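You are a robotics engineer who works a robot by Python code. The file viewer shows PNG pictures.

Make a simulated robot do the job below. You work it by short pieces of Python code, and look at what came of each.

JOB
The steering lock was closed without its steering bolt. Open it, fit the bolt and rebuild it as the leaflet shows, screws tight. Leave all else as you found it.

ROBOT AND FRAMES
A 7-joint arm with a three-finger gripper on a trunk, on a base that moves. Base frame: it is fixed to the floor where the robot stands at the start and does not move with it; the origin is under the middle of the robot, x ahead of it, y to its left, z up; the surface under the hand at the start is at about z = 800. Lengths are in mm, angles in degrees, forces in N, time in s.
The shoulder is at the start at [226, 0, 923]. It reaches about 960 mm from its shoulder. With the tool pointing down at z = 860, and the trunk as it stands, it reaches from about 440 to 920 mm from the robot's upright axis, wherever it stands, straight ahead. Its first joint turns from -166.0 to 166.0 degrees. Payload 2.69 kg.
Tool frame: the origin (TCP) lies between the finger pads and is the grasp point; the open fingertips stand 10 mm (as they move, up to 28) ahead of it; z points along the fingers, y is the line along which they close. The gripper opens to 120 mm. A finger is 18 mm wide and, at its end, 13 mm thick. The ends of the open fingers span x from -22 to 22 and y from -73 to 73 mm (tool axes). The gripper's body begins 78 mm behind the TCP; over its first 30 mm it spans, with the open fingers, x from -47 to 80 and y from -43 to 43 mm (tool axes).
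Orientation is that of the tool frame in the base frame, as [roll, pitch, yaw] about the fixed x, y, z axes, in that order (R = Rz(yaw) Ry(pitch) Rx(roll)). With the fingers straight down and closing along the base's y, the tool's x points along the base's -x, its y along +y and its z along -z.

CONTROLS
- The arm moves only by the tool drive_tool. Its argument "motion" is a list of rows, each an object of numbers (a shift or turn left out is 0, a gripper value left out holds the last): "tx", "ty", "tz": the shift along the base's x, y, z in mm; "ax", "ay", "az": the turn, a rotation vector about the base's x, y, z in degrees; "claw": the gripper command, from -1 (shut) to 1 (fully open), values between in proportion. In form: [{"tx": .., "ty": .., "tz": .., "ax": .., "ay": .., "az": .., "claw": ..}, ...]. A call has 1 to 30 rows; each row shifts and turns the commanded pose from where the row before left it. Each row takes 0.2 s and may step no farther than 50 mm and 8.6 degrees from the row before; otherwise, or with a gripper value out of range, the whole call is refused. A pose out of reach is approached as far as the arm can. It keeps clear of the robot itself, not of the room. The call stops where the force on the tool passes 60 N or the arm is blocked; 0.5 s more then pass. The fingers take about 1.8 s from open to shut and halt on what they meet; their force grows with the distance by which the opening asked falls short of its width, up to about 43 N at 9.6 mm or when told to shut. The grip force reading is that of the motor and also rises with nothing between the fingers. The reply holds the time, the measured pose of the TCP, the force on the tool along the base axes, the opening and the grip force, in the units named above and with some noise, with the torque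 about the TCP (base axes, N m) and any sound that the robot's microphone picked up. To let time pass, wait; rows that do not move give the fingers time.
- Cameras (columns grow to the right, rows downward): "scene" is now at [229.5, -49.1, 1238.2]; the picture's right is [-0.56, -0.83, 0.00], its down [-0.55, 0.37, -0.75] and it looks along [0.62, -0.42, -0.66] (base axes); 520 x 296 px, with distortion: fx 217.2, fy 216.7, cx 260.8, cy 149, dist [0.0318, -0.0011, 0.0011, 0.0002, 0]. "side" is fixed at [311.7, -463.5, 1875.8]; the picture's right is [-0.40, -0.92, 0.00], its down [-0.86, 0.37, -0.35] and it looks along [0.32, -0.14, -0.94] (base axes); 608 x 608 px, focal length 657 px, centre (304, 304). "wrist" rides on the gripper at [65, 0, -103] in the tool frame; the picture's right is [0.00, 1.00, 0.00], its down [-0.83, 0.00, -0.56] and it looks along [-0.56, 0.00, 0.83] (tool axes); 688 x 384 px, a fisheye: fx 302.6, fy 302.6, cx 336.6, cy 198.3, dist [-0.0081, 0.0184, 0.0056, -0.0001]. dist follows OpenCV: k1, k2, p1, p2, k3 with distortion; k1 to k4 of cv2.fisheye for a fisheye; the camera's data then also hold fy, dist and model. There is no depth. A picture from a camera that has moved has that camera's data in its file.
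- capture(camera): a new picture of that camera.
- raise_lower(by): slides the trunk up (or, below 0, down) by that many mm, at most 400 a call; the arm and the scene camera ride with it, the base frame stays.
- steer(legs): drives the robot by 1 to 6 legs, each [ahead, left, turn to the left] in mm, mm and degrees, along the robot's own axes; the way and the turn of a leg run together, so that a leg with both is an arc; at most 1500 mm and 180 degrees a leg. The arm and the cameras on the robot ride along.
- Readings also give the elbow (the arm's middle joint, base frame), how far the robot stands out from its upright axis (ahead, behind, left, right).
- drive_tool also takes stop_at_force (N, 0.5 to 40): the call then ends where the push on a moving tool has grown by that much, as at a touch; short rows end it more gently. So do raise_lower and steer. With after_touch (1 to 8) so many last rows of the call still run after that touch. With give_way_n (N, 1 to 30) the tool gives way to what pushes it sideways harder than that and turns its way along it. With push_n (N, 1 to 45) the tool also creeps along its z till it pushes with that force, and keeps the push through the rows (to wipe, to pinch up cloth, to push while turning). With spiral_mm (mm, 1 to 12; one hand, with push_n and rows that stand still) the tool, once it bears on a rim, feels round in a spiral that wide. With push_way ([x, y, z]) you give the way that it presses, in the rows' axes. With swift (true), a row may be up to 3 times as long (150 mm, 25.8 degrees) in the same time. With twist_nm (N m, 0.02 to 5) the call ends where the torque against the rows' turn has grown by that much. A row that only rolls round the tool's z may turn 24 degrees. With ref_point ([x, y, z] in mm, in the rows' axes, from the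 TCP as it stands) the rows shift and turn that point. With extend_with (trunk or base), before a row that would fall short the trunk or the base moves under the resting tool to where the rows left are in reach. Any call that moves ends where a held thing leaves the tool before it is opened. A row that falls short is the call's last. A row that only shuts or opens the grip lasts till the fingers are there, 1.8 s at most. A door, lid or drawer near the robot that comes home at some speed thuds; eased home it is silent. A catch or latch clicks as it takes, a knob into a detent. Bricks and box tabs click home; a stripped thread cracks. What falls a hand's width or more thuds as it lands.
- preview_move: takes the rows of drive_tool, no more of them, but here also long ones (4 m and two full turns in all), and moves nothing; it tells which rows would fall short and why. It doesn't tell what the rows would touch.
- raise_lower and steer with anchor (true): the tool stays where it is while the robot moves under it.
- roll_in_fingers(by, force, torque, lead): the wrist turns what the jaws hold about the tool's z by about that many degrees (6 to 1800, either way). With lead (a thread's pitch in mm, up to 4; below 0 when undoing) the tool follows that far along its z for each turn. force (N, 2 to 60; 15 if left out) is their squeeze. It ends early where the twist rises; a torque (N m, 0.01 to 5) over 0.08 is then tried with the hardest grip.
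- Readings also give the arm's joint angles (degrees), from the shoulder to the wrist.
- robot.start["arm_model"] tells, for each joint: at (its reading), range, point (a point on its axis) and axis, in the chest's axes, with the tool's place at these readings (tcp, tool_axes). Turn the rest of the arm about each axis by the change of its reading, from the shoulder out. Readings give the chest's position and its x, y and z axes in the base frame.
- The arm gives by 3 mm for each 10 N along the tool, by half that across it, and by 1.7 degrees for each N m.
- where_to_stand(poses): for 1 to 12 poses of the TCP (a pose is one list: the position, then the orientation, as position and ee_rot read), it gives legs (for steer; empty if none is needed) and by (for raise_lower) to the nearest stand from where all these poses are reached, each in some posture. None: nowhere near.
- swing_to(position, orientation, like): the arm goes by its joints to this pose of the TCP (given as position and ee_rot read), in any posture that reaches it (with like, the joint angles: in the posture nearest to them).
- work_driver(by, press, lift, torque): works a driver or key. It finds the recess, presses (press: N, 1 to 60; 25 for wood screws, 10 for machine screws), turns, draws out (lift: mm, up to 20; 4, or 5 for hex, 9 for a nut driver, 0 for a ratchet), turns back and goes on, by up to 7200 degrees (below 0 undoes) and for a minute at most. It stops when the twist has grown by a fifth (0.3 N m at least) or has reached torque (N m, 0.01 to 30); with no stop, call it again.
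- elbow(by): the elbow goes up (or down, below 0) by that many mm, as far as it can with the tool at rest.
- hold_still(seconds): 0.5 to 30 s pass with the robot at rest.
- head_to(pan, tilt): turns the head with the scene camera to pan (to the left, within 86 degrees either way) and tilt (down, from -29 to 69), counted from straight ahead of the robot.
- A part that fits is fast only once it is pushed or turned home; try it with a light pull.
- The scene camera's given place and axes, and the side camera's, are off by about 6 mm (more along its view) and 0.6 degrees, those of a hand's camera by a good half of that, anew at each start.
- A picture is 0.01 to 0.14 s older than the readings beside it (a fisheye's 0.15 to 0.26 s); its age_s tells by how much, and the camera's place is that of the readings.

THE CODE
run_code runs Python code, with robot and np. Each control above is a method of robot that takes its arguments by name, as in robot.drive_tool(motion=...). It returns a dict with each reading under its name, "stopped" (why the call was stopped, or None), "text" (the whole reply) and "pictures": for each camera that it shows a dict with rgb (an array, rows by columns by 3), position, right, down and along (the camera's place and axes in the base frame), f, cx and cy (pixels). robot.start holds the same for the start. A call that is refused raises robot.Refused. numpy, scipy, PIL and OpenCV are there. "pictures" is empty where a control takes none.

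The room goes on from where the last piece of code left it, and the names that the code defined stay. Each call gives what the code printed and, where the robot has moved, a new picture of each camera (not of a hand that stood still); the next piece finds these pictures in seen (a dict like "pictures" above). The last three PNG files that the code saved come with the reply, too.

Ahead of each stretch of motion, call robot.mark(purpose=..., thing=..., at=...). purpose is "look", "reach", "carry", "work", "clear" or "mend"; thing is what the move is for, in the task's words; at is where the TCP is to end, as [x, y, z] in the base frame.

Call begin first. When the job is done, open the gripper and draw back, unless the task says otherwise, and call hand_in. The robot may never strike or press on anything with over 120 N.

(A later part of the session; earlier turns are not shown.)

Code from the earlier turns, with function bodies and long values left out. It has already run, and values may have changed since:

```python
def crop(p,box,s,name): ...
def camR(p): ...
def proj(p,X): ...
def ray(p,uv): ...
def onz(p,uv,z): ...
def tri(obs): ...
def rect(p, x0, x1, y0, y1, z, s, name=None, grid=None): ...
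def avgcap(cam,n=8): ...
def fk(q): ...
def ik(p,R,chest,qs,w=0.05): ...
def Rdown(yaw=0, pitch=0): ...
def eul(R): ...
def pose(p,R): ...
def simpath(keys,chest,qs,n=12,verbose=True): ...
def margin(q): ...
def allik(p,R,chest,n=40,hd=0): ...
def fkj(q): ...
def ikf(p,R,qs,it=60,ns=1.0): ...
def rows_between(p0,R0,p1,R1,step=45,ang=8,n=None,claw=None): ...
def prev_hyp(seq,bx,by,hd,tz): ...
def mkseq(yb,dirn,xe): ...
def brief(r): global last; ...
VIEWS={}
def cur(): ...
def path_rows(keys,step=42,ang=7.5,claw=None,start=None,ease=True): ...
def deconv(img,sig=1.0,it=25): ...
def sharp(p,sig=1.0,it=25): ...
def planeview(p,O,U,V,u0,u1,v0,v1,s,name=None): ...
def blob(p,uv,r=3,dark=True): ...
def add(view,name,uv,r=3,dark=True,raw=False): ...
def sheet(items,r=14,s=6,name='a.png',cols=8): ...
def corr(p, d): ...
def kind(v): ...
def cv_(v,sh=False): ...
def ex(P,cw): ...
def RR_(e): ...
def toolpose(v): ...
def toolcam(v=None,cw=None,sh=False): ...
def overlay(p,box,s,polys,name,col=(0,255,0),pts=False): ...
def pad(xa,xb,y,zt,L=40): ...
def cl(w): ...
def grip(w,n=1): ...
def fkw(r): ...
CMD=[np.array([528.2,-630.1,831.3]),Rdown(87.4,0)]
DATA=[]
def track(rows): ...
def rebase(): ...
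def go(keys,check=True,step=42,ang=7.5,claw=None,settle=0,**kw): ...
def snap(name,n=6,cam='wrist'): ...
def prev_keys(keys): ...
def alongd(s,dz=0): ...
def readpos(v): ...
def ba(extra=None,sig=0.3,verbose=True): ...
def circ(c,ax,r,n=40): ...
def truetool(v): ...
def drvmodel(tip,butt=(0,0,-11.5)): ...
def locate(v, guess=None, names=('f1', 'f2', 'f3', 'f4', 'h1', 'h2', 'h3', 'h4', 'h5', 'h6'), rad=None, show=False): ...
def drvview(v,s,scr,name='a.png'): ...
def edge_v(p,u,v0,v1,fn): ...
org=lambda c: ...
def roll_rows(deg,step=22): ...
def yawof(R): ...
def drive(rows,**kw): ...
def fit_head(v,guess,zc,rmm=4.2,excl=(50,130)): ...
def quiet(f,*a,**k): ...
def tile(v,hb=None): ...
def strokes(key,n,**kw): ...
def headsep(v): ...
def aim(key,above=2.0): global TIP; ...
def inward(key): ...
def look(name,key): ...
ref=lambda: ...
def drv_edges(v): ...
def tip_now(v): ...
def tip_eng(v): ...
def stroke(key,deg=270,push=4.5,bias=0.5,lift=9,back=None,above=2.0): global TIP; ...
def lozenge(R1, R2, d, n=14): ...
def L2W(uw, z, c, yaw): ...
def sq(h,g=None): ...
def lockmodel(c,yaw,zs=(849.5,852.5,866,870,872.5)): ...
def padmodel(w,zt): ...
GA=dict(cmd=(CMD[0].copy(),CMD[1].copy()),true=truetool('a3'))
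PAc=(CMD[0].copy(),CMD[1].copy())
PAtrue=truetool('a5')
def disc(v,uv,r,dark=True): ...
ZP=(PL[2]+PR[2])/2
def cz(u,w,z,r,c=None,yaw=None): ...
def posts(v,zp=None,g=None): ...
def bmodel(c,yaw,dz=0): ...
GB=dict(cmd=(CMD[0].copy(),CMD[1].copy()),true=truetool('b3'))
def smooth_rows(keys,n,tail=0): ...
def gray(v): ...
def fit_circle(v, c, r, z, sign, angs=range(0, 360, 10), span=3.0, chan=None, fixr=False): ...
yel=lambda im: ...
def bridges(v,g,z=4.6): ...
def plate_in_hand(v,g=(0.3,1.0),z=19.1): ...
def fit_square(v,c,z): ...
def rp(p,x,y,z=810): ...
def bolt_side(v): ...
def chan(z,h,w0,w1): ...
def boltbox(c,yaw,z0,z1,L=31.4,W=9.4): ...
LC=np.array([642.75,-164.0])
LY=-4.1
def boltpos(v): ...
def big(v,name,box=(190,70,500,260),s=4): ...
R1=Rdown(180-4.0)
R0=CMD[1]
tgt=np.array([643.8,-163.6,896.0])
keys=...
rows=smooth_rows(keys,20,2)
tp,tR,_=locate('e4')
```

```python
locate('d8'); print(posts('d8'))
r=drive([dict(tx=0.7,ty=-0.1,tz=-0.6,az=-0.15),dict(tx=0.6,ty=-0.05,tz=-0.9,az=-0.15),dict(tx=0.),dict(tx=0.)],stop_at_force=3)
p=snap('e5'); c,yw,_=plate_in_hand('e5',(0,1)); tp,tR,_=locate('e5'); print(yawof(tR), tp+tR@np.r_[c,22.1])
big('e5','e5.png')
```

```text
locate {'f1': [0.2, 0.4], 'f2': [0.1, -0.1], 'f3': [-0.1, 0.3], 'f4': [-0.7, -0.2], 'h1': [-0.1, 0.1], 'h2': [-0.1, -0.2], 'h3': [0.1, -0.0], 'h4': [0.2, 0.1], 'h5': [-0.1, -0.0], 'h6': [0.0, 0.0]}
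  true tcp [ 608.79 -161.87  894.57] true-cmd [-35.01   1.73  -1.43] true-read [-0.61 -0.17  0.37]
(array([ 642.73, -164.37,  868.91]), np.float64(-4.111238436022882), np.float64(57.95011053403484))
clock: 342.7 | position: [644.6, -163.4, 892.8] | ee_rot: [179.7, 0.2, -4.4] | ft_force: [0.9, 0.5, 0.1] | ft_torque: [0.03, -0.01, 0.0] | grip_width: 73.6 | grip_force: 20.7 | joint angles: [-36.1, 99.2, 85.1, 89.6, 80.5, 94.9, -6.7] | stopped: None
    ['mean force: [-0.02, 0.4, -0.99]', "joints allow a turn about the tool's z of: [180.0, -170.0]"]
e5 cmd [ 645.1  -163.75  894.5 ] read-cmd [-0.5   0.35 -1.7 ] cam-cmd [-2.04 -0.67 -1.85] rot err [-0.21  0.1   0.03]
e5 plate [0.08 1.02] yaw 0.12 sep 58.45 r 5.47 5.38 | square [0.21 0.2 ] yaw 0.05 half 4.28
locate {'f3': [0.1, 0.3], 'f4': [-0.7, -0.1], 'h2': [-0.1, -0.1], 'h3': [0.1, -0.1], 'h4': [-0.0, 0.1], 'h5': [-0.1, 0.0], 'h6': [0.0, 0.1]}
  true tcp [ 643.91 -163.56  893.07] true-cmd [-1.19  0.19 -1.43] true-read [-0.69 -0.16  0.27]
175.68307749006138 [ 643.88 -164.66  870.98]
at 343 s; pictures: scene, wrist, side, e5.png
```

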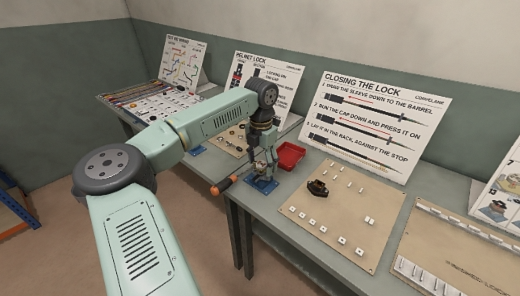

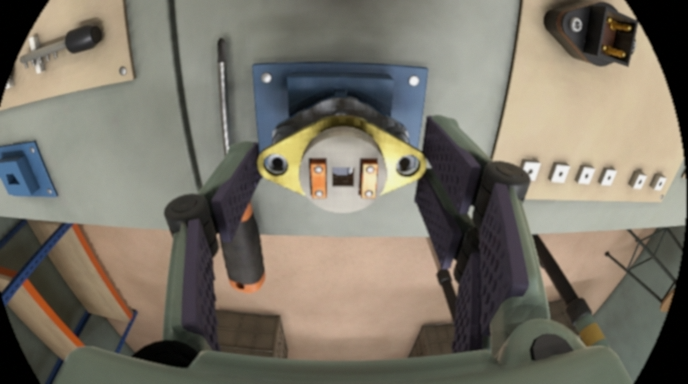

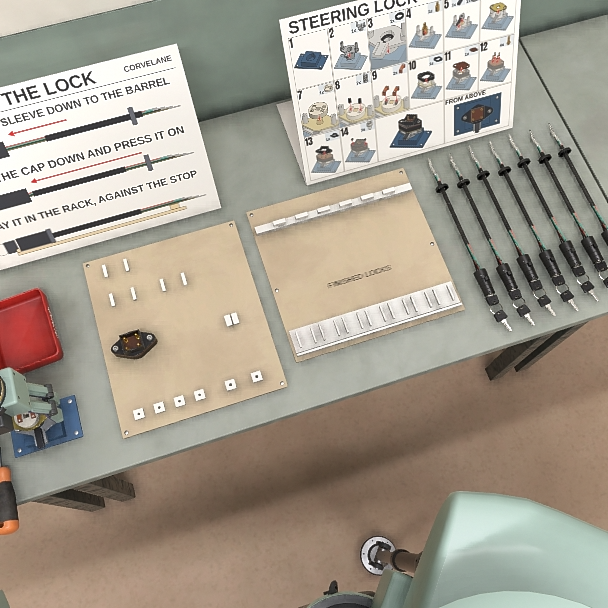

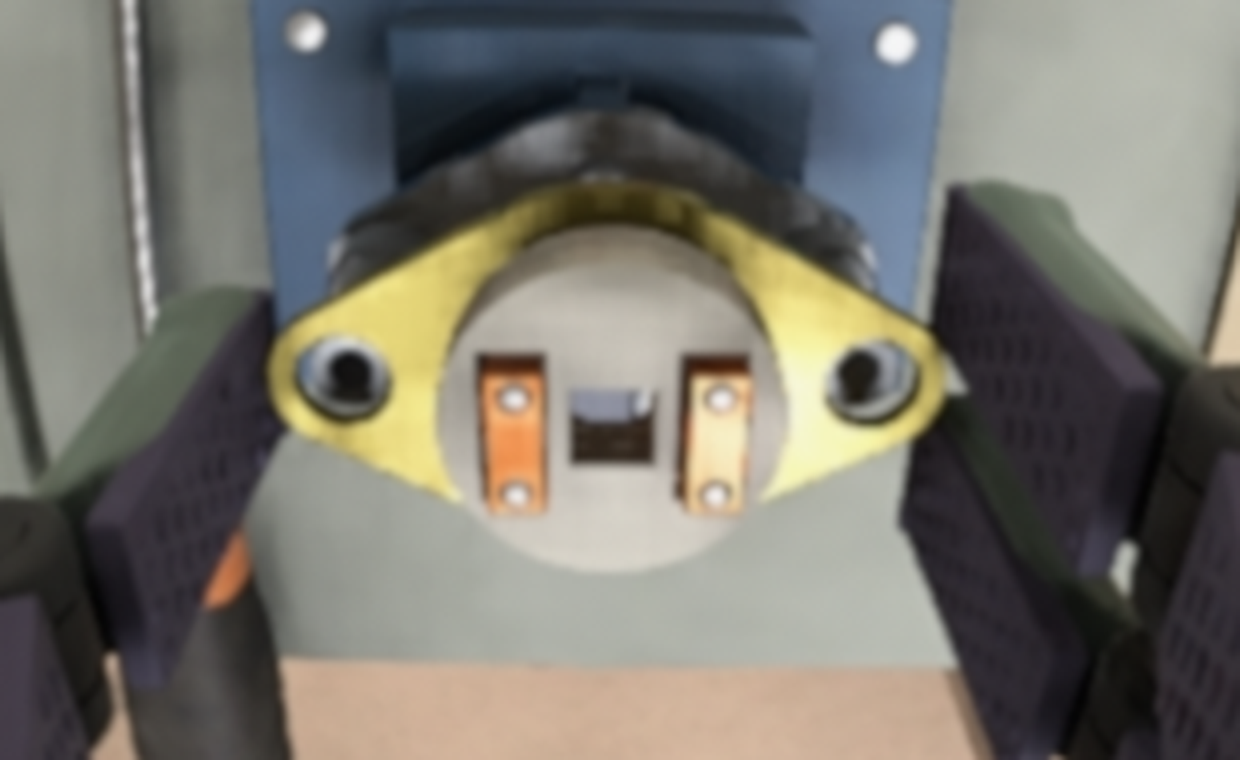

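```python
def postbores(v,g=(0,1),z=None):
    tp,tR=truetool(v); z=tp[2]-ZP if z is None else z
    tc=toolcam(v); out=[]
    L=tR.T@(np.r_[LC,ZP]-tp)
    for sg in (-1,1):
        c,r,e=fit_circle(v,[L[0],L[1]+sg*29.0],2.6,z,1,span=1.5)
        out.append(c); print('  bore',c,round(r,2),round(e,2))
    c=(out[0]+out[1])/2; d=out[1]-out[0]
    print('lock in tool',c,'yaw',np.degrees(np.arctan2(-d[0],d[1])),'sep',np.linalg.norm(d),'z',z)
    return c
LC=np.array([642.73,-164.3])
postbores('e5'); postbores('b5')
pp=posts('e5'); tp,tR=truetool('e5'); print(pp,tR.T@(pp[0]-tp))
```

```text
bore [ -1.26 -28.38] 2.5 0.02
  bore [-0.93 29.59] 2.53 0.04
lock in tool [-1.1  0.6] yaw -0.32670571968374706 sep 57.97184810750186 z 24.168891078901424
  bore [  1.   -28.46] 2.45 0.03
  bore [ 0.53 29.44] 2.34 0.08
lock in tool [0.76 0.49] yaw 0.46069792606738996 sep 57.90309030289532 z 23.63118102973317
(array([ 641.93, -164.14,  868.91]), np.float64(-4.132503833002841), np.float64(58.10069855599799)) [-1.9   0.63 24.17]
at 343 s; pictures: none, as the robot has not moved
```

```python
r=drive([dict(tx=-0.6,ty=0.3,tz=-0.5,az=0.15),dict(tx=-0.4,ty=0.2,tz=-0.7,az=0.1),dict(tx=0.),dict(tx=0.)],stop_at_force=3)
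p=snap('e6'); c,yw,_=plate_in_hand('e6',(0,1)); tp,tR,_=locate('e6'); print(yawof(tR), tp+tR@np.r_[c,22.1]); postbores('e6')
big('e6','e6.png')
```

```text
clock: 343.7 | position: [644.4, -162.3, 891.0] | ee_rot: [179.7, 0.2, -4.4] | ft_force: [-0.8, -0.2, 0.5] | ft_torque: [0.01, 0.01, -0.04] | grip_width: 73.6 | grip_force: 20.8 | joint angles: [-36.3, 99.0, 85.3, 89.7, 80.7, 94.7, -6.6] | stopped: None
    ['mean force: [-0.01, 0.0, -0.71]', "joints allow a turn about the tool's z of: [180.0, -170.0]"]
e6 cmd [ 644.1  -163.25  893.3 ] read-cmd [ 0.3   0.95 -2.3 ] cam-cmd [ 0.14  0.76 -3.2 ] rot err [-0.21  0.05 -0.23]
e6 plate [0.14 0.95] yaw -0.03 sep 58.23 r 5.45 5.48 | square [0.13 0.24] yaw -0.47 half 4.26
locate {'f3': [0.3, 0.3], 'f4': [-0.1, -0.0], 'h1': [-0.0, -0.1], 'h2': [-0.2, -0.1], 'h3': [-0.0, 0.0], 'h4': [0.1, -0.0], 'h5': [-0.1, -0.0], 'h6': [0.1, 0.1]}
  true tcp [ 643.29 -162.32  890.87] true-cmd [-0.81  0.93 -2.43] true-read [-1.11 -0.02 -0.13]
175.71074849256055 [ 643.34 -163.36  868.78]
  bore [ -0.63 -27.37] 2.48 0.02
  bore [-0.3  30.72] 2.47 0.02
lock in tool [-0.46  1.67] yaw -0.32953862787938154 sep 58.0936254366363 z 21.968509286348194
at 344 s; pictures: scene, wrist, side, e6.png
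```

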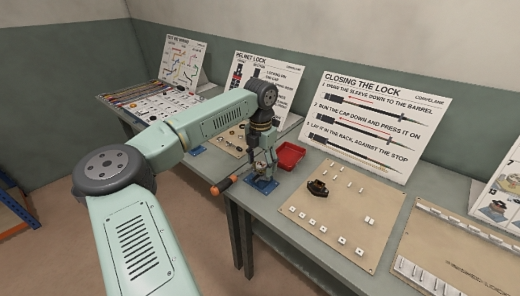

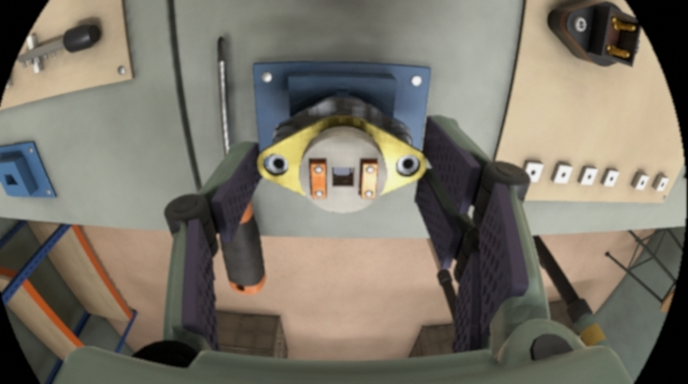

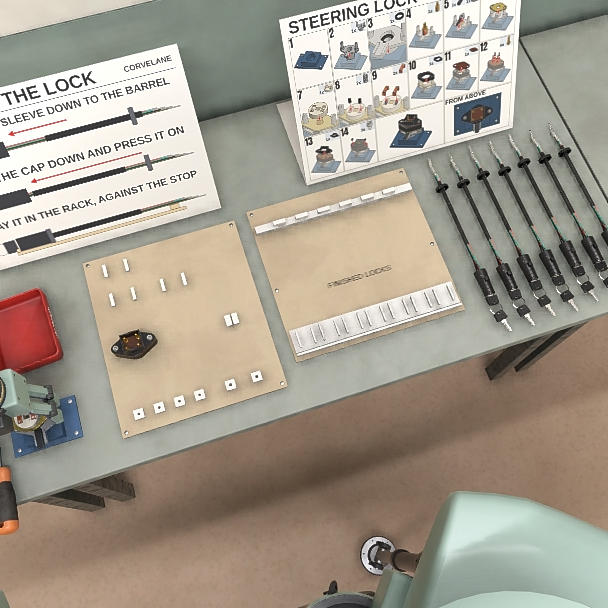

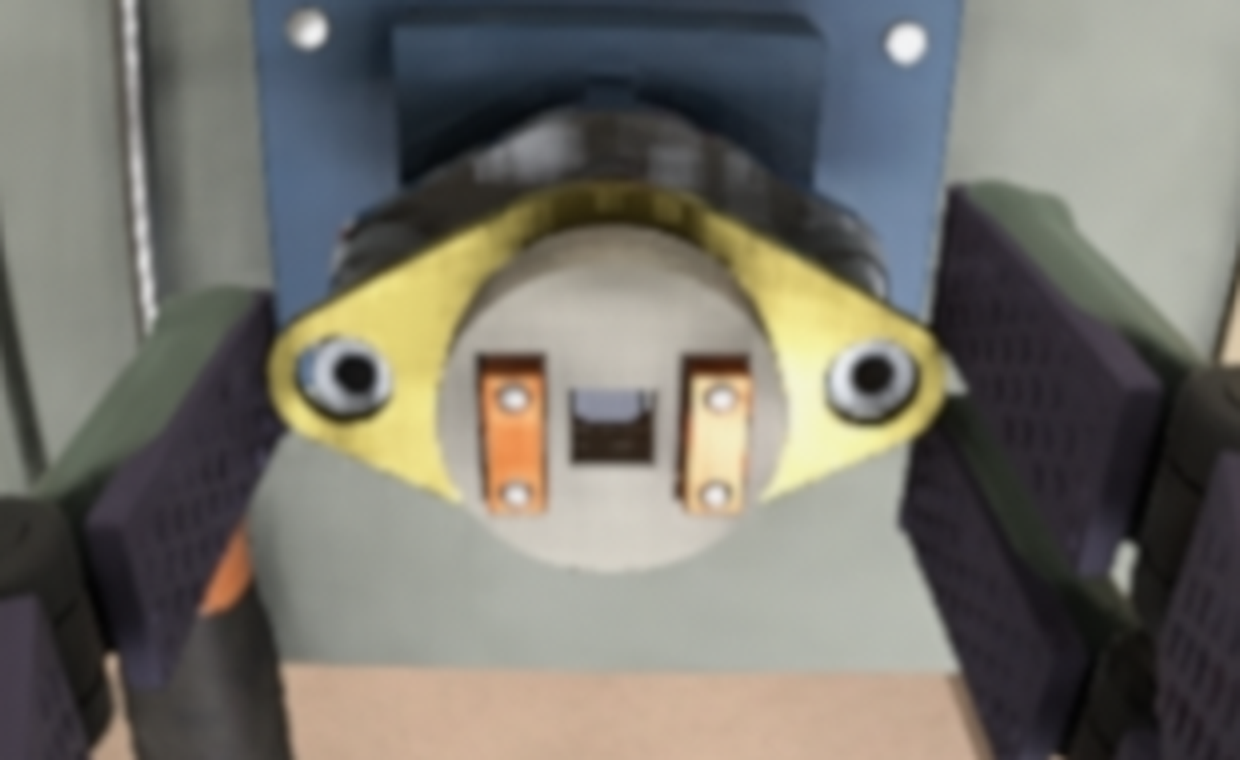

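```python
r=drive([dict(tx=-0.35,ty=-0.3,tz=-0.3),dict(tz=-0.7),dict(tz=-1.0),dict(tz=-1.0),dict(tz=-1.5),dict(tz=-1.5),dict(tz=-2),dict(tz=-2),dict(tx=0.),dict(tx=0.)],stop_at_force=3)
p=snap('e7'); c,yw,_=plate_in_hand('e7',(0,1)); tp,tR,_=locate('e7'); print(yawof(tR), tp+tR@np.r_[c,22.1]); postbores('e7')
big('e7','e7.png')
```

```text
clock: 345.9 | position: [643.7, -162.0, 880.9] | ee_rot: [179.6, 0.0, -4.3] | ft_force: [-0.5, -0.4, -0.2] | ft_torque: [0.01, -0.03, 0.04] | grip_width: 73.6 | grip_force: 20.7 | joint angles: [-36.5, 98.3, 86.0, 90.3, 81.3, 94.0, -6.8] | stopped: None
    ['mean force: [-0.25, 0.04, -0.38]', "joints allow a turn about the tool's z of: [180.0, -170.0]"]
e7 cmd [ 643.75 -163.55  883.3 ] read-cmd [-0.05  1.55 -2.4 ] cam-cmd [-1.94 -0.2  -1.91] rot err [-0.34  0.23 -0.12]
e7 plate [-0.13  0.98] yaw -0.06 sep 58.63 r 5.55 5.51 | square [0.3  0.27] yaw 0.43 half 4.17
locate {'f3': [0.6, 0.6], 'f4': [-0.1, -0.0], 'h1': [-0.1, 0.0], 'h2': [0.1, -0.1], 'h3': [0.1, -0.1], 'h4': [-0.0, 0.1], 'h5': [-0.1, -0.1], 'h6': [-0.1, 0.0]}
  true tcp [ 642.59 -162.82  881.48] true-cmd [-1.16  0.73 -1.82] true-read [-1.11 -0.82  0.58]
175.692447542423 [ 642.3  -163.85  859.38]
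  bore [  0.6  -28.29] 2.49 0.03
  bore [ 0.73 29.79] 2.47 0.03
lock in tool [0.66 0.75] yaw -0.1357915644226064 sep 58.085094257771566 z 12.57509817042478
at 346 s; pictures: scene, wrist, side, e7.png
```

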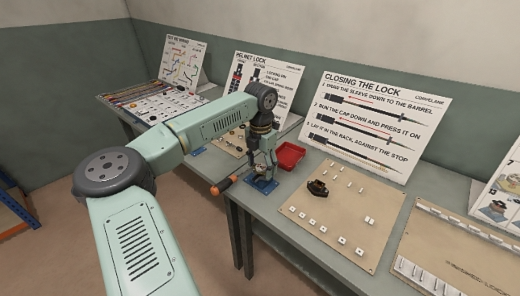

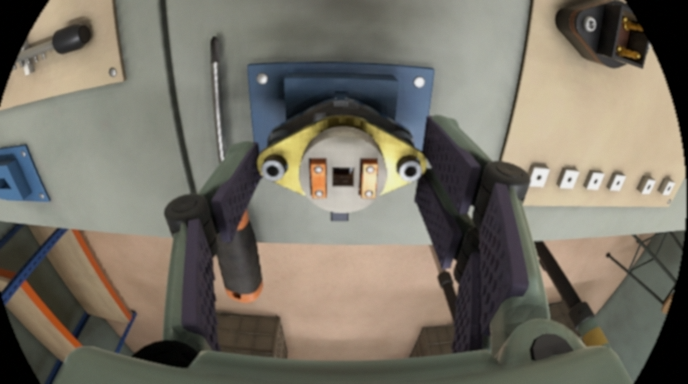

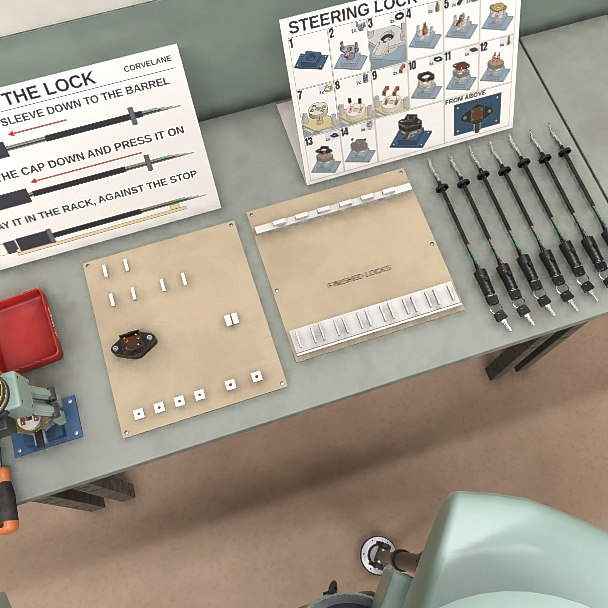

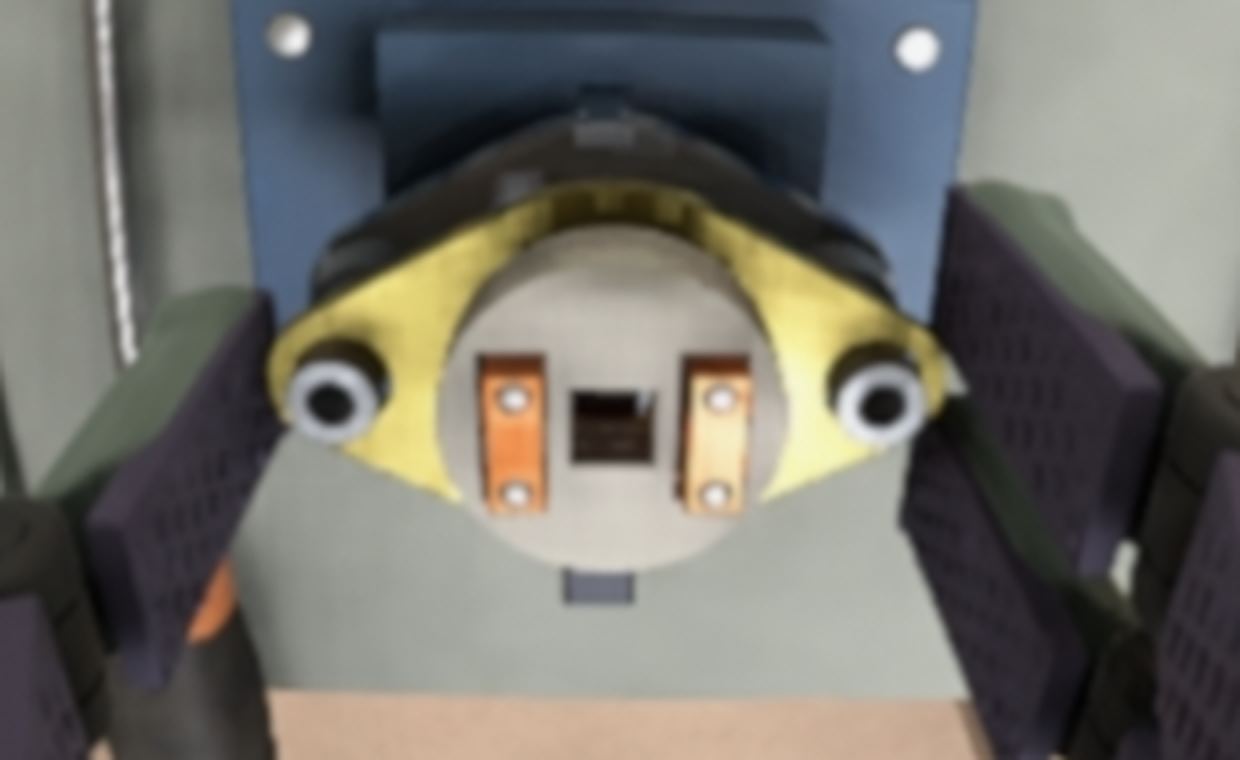

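```python
r=drive([dict(tx=0.25,ty=0.1,tz=-1.5),dict(tz=-1.5),dict(tz=-1.0),dict(tz=-1.0),dict(tz=-1.0),dict(tx=0.),dict(tx=0.)],stop_at_force=3)
p=snap('e8'); c,yw,_=plate_in_hand('e8',(0,1)); tp,tR,_=locate('e8'); print(yawof(tR), tp+tR@np.r_[c,22.1]); postbores('e8')
big('e8','e8.png')
```

```text
clock: 347.6 | position: [643.6, -163.2, 876.5] | ee_rot: [179.7, 0.2, -4.3] | ft_force: [0.4, -0.3, 0.2] | ft_torque: [-0.01, -0.01, -0.02] | grip_width: 73.6 | grip_force: 20.9 | joint angles: [-36.5, 98.0, 86.3, 90.4, 81.6, 93.7, -6.8] | stopped: None
    ['mean force: [0.01, 0.16, -0.98]', "joints allow a turn about the tool's z of: [180.0, -170.0]"]
e8 cmd [ 644.   -163.45  877.3 ] read-cmd [-0.4   0.25 -0.8 ] cam-cmd [-2.05  1.06  0.24] rot err [-0.35  0.1  -0.2 ]
e8 plate [0.08 1.28] yaw 0.05 sep 59.13 r 5.53 6.01 | square [ 0.08 -0.04] yaw 0.38 half 4.17
locate {'f3': [0.6, 0.6], 'f4': [-0.1, -0.1], 'h1': [-0.1, -0.0], 'h2': [0.0, 0.0], 'h3': [0.0, 0.0], 'h4': [0.1, 0.0], 'h5': [-0.1, -0.1], 'h6': [-0.0, -0.0]}
  true tcp [ 642.78 -162.42  877.03] true-cmd [-1.22  1.03 -0.27] true-read [-0.82  0.78  0.53]
175.6874035941825 [ 642.73 -163.79  854.94]
  bore [  0.28 -27.78] 2.45 0.03
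  bore [ 0.43 30.24] 2.48 0.03
lock in tool [0.35 1.23] yaw -0.15061108550414556 sep 58.019363570674976 z 8.128886645112289
at 348 s; pictures: scene, wrist, side, e8.png
```

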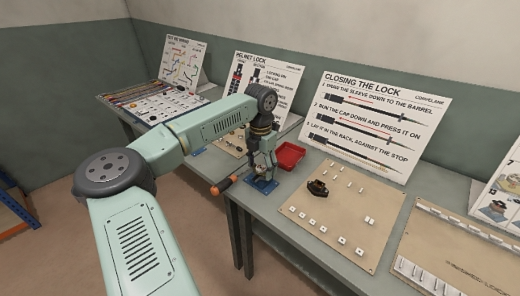

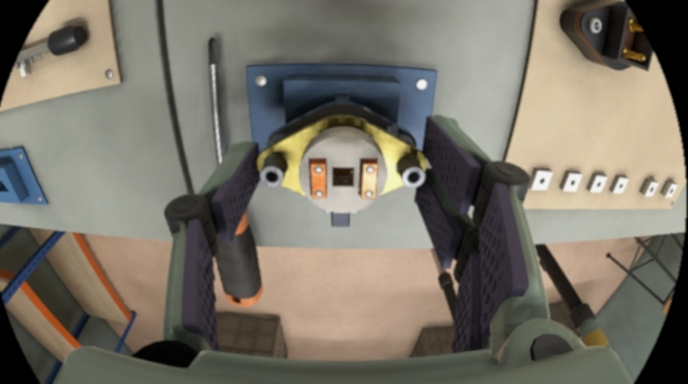

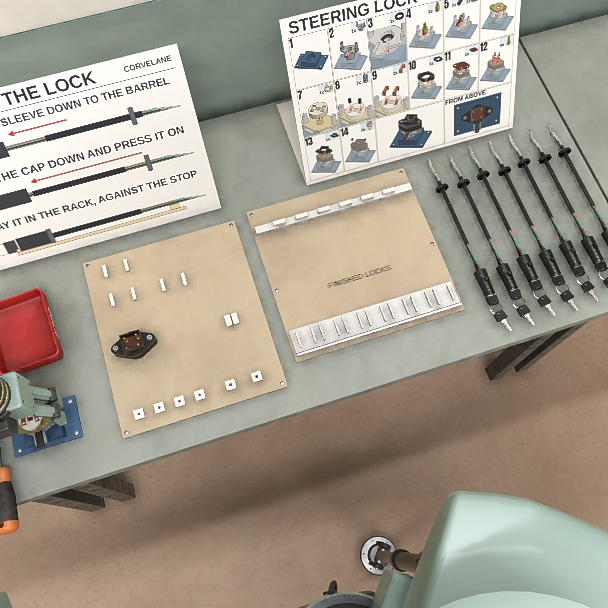

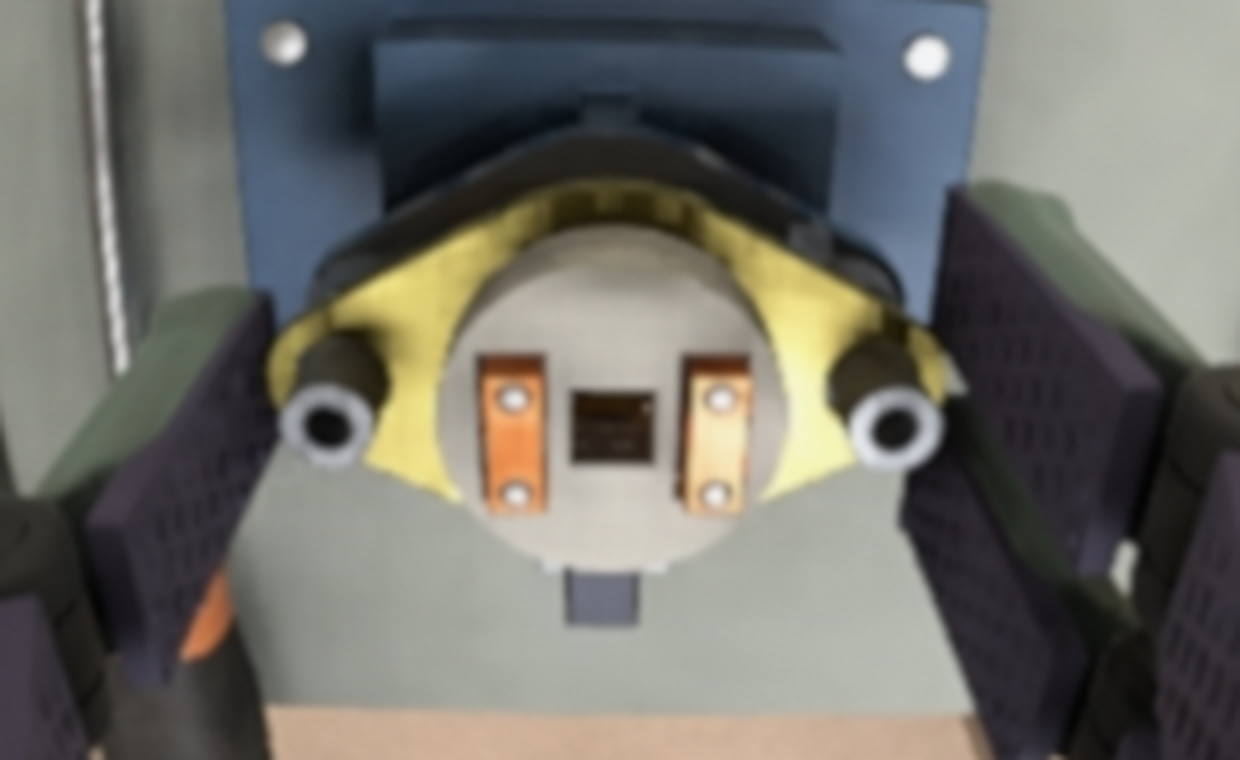

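```python
r=drive([dict(tz=-1.0)]*2+[dict(tz=-1.5)]*3+[dict(tz=-1.0)]*5,stop_at_force=3)
if not r.get('stopped'): r=drive([dict(tx=0.)]*2)
p=snap('e9'); c,yw,_=plate_in_hand('e9',(0,1)); tp,tR,_=locate('e9'); print(yawof(tR), tp+tR@np.r_[c,22.1]); postbores('e9')
big('e9','e9.png'); big('b3','b3.png')
```

```text
clock: 349.9 | position: [643.0, -164.7, 869.6] | ee_rot: [179.9, 0.2, -4.1] | ft_force: [0.4, -0.1, -0.5] | ft_torque: [0.04, 0.01, -0.05] | grip_width: 73.6 | grip_force: 20.8 | joint angles: [-36.6, 97.5, 87.0, 90.9, 82.3, 93.0, -7.2] | stopped: stopped in row 9: the force on the tool changed by as much as was asked; the commanded pose now lies on the row's line, as far along as the tool got
    ["joints allow a turn about the tool's z of: [180.0, -170.0]", "stopped in row 9: the force on the tool changed by as much as was asked; the commanded pose now lies on the row's line, as far along as the tool got"]
e9 cmd [ 644.   -163.45  869.6 ] read-cmd [-1.   -1.25  0.  ] cam-cmd [-1.8   0.51 -1.44] rot err [-0.1   0.01 -0.12]
e9 plate [0.22 0.98] yaw 0.03 sep 58.37 r 5.53 5.41 | square [ 0.38 -0.07] yaw -0.38 half 4.42
locate {'f3': [0.5, 0.5], 'f4': [-0.1, -0.1], 'h1': [-0.1, -0.1], 'h2': [-0.1, -0.0], 'h3': [0.0, 0.0], 'h4': [0.1, -0.0], 'h5': [-0.0, -0.0], 'h6': [0.0, -0.0]}
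  true tcp [ 642.54 -162.92  868.78] true-cmd [-1.46  0.53 -0.82] true-read [-0.46  1.78 -0.82]
175.75103849333163 [ 642.69 -163.9   846.68]
  bore [  0.1  -28.38] 2.51 0.02
  bore [ 0.05 29.77] 2.49 0.02
lock in tool [0.08 0.7 ] yaw 0.04287267626000869 sep 58.15593322255247 z -0.12479943878781796
at 350 s; pictures: scene, wrist, side, e9.png, b3.png
```

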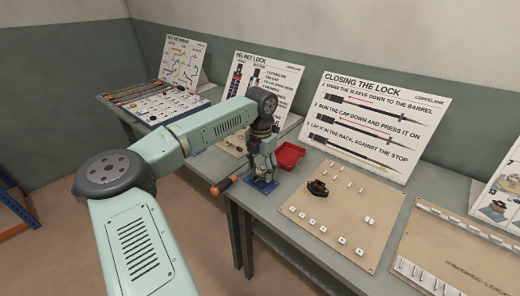

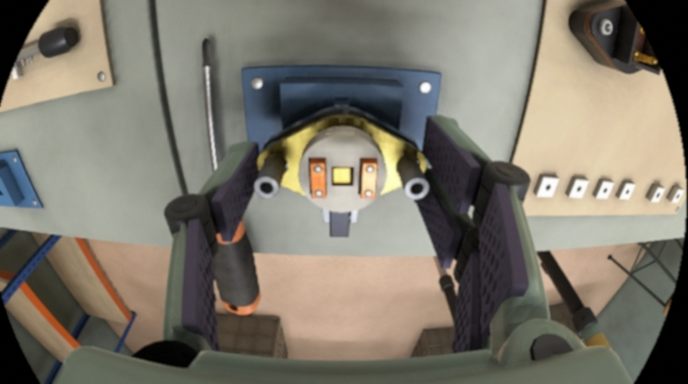

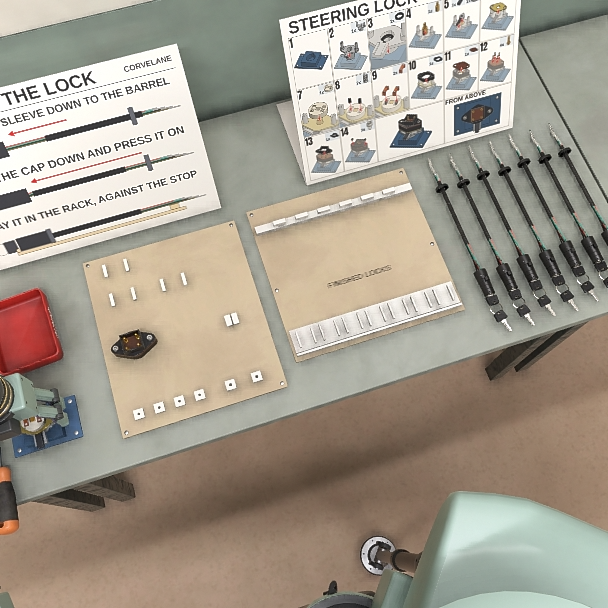

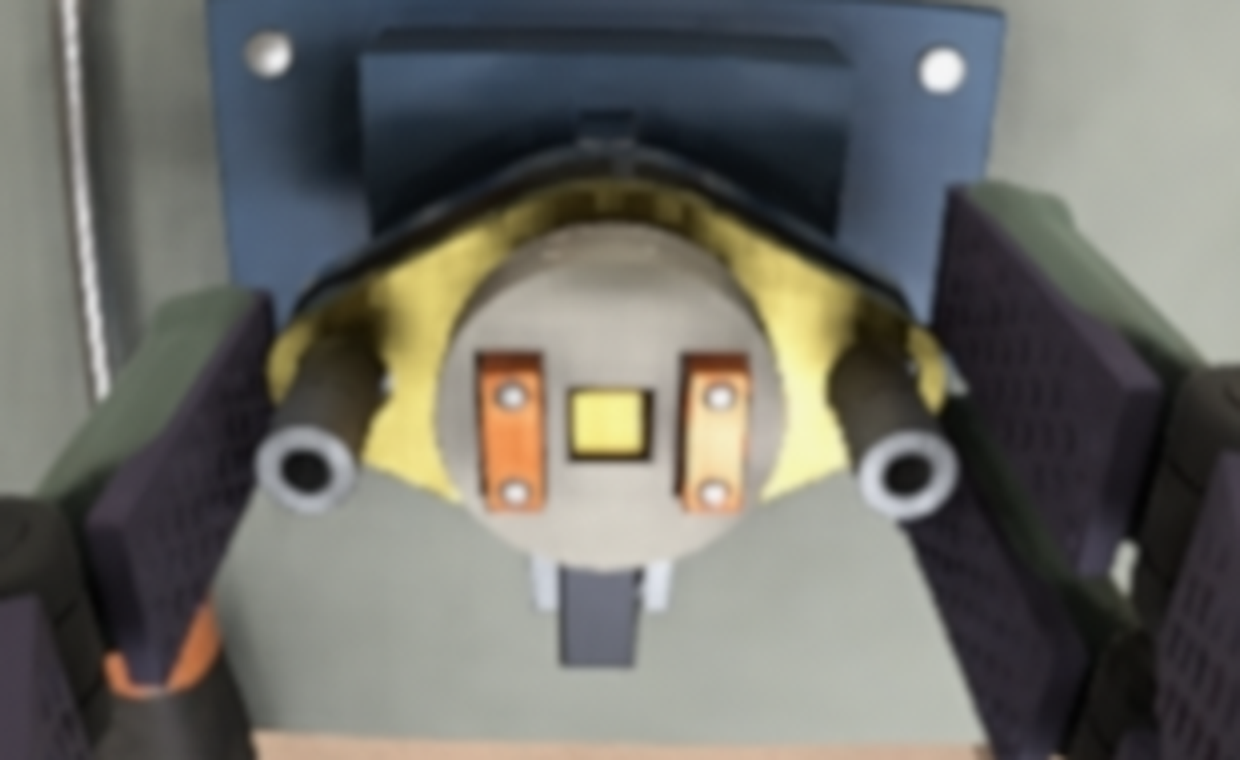

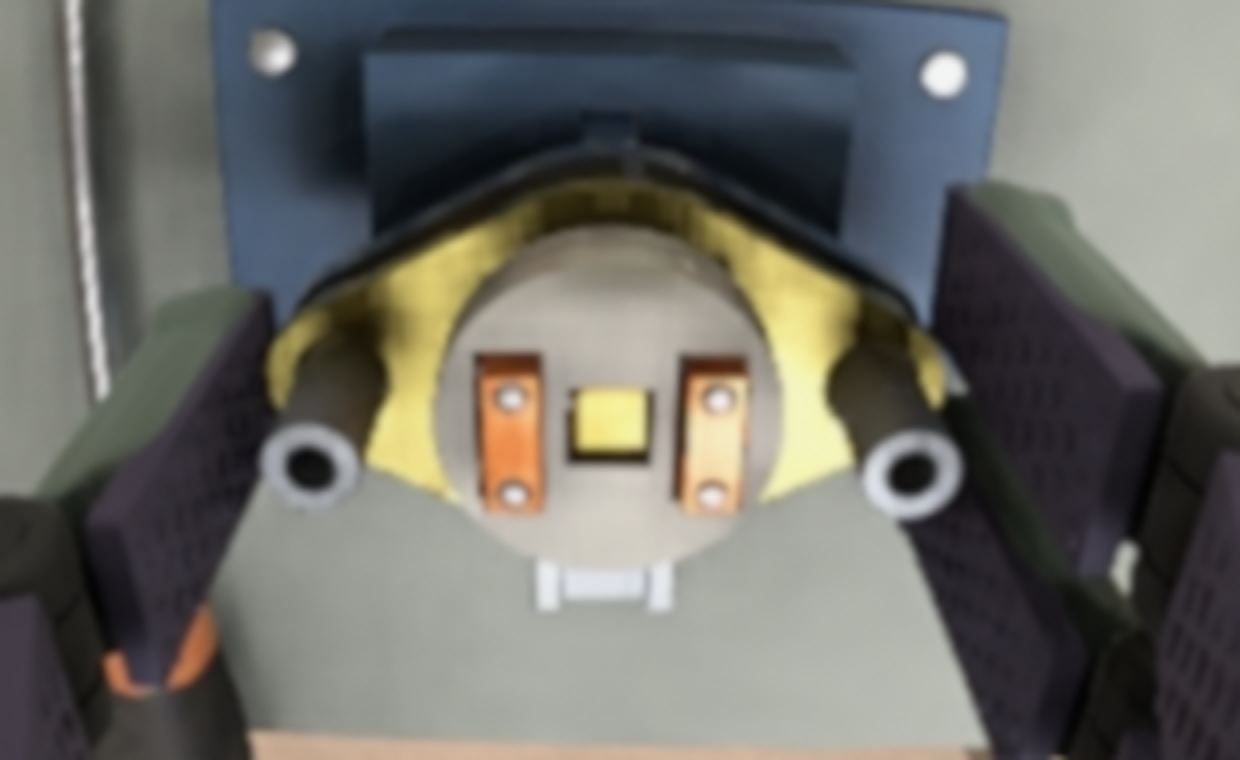

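```python
robot.mark(purpose='clear',thing='yellow plate with rotor',at=[643,-164,905])
r=drive([dict(claw=cl(78)),dict(claw=cl(88)),dict(tx=0.)])
R1=CMD[1].copy()
r=go([((644,-163.5,885),R1),((644,-164,908),R1)],step=16,settle=2)
p=snap('e10'); tp,tR,_=locate('e10'); print(posts('e10'))
q=cv_('e10'); q['rgb']=np.clip(q['rgb'],0,255).astype(np.uint8)
pc,py,_=posts('e10')
overlay(q,(220,50,470,240),5,bmodel(pc[:2],py),'e10.png')
print(PAc,PAtrue)
```

```text
clock: 351.1 | position: [643.0, -164.6, 869.6] | ee_rot: [179.9, 0.2, -4.1] | ft_force: [0.5, 0.7, -0.1] | ft_torque: [0.04, -0.03, 0.03] | grip_width: 87.4 | grip_force: 0.1 | joint angles: [-36.6, 97.5, 87.0, 90.9, 82.3, 92.9, -7.2] | stopped: None
    ['mean force: [-0.19, 0.24, 0.05]', "joints allow a turn about the tool's z of: [180.0, -170.0]"]
clock: 352.2 | position: [645.2, -162.8, 906.9] | ee_rot: [179.9, 0.2, -4.1] | ft_force: [1.1, 0.3, 0.3] | ft_torque: [-0.01, -0.01, -0.01] | grip_width: 87.4 | grip_force: 0.1 | joint angles: [-35.9, 100.3, 84.5, 89.0, 79.6, 95.7, -6.5] | stopped: None
    ['mean force: [-0.07, -0.19, 0.37]', "joints allow a turn about the tool's z of: [180.0, -170.0]"]
e10 cmd [ 644. -164.  908.] read-cmd [ 1.2  1.2 -1.1] cam-cmd [ 0.75  1.06 -2.24] rot err [-0.06  0.09 -0.13]
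locate {'f2': [-2.4, 1.4], 'f3': [0.5, 0.2], 'f4': [-0.0, -0.1], 'h2': [-0.1, -0.1], 'h3': [0.0, 0.1], 'h4': [0.1, -0.0], 'h5': [-0.0, -0.1], 'h6': [-0.1, 0.0]}
  true tcp [ 644.49 -162.81  906.22] true-cmd [ 0.49  1.19 -1.78] true-read [-0.71 -0.01 -0.68]
(array([ 642.54, -164.06,  868.91]), np.float64(-3.8906868024212597), np.float64(58.039919778950775))
(array([ 712. , -340. ,  832.9]), array([[ 1.  , -0.07, -0.  ],
       [-0.07, -1.  ,  0.  ],
       [ 0.  ,  0.  , -1.  ]])) (array([ 710.07, -340.05,  832.66]), array([[ 1.  , -0.07,  0.  ],
       [-0.07, -1.  , -0.  ],
       [ 0.  ,  0.  , -1.  ]]))
at 352 s; pictures: scene, wrist, side, e10.png
```

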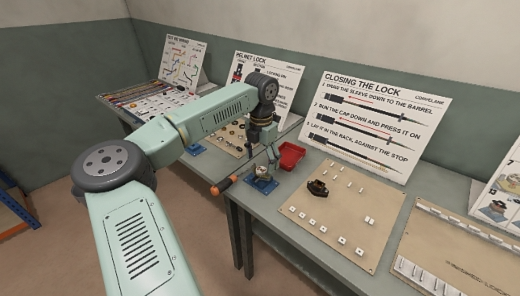

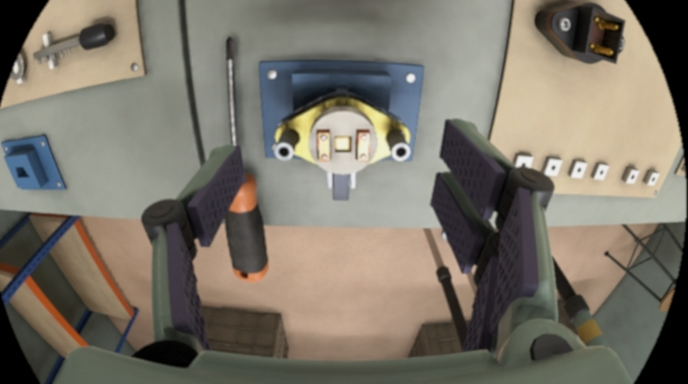

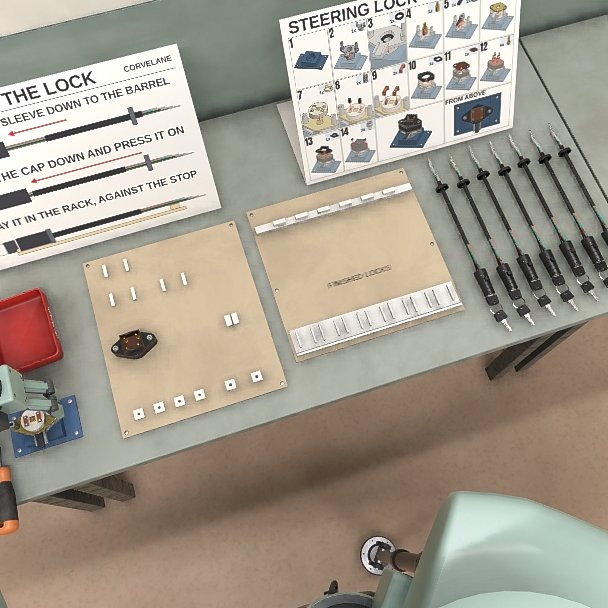

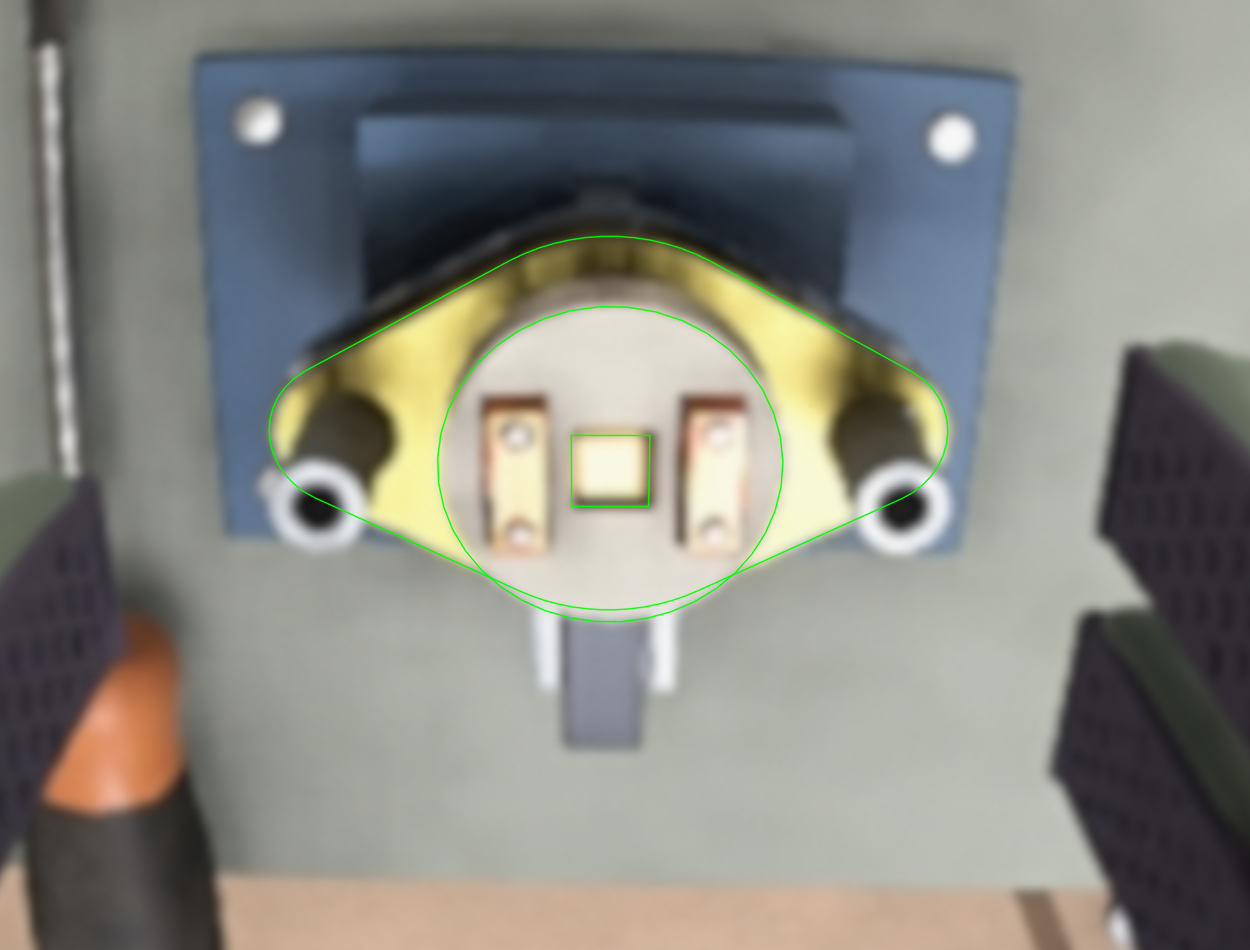

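```python
LC=np.array([642.54,-164.06]); LY=-3.9
RA=PAc[1]
robot.mark(purpose='reach',thing='cover stack (ring, terminal plate, cover)',at=[711,-340,833])
r=go([((665,-220,912),RA),((705,-325,895),RA),((711.5,-340,868),RA),((711.5,-340,838),RA)],step=36,settle=2)
p=snap('f1'); tp,tR,_=locate('f1'); print(PAtrue[0]-tp, yawof(tR), yawof(PAtrue[1]))
big('f1','f1.png'); big('a6','a6.png')
```

```text
clock: 354.2 | position: [710.8, -338.1, 836.2] | ee_rot: [179.9, 0.2, -4.1] | ft_force: [-1.1, -0.7, 0.2] | ft_torque: [0.01, 0.03, -0.04] | grip_width: 87.4 | grip_force: 0.0 | joint angles: [-18.1, 97.3, 91.2, 93.9, 82.6, 88.4, -28.1] | stopped: None
    ['mean force: [-0.06, -0.08, -0.31]', "joints allow a turn about the tool's z of: [200.0, -150.0]"]
f1 cmd [ 711.5 -340.   838. ] read-cmd [-0.7  1.9 -1.8] cam-cmd [-0.68  1.43 -1.79] rot err [0.03 0.22 0.19]
locate {'f2': [0.6, 3.9], 'f4': [-0.0, -0.1], 'h1': [-0.0, -0.1], 'h2': [-0.0, 0.0], 'h3': [-0.0, 0.0], 'h4': [0.0, 0.0]}
  true tcp [ 710.95 -336.79  835.11] true-cmd [-0.55  3.21 -2.89] true-read [ 0.15  1.31 -1.09]
[-0.88 -3.25 -2.45] 175.8519194082651 175.79402788722692
at 354 s; pictures: scene, wrist, side, f1.png, a6.png
```

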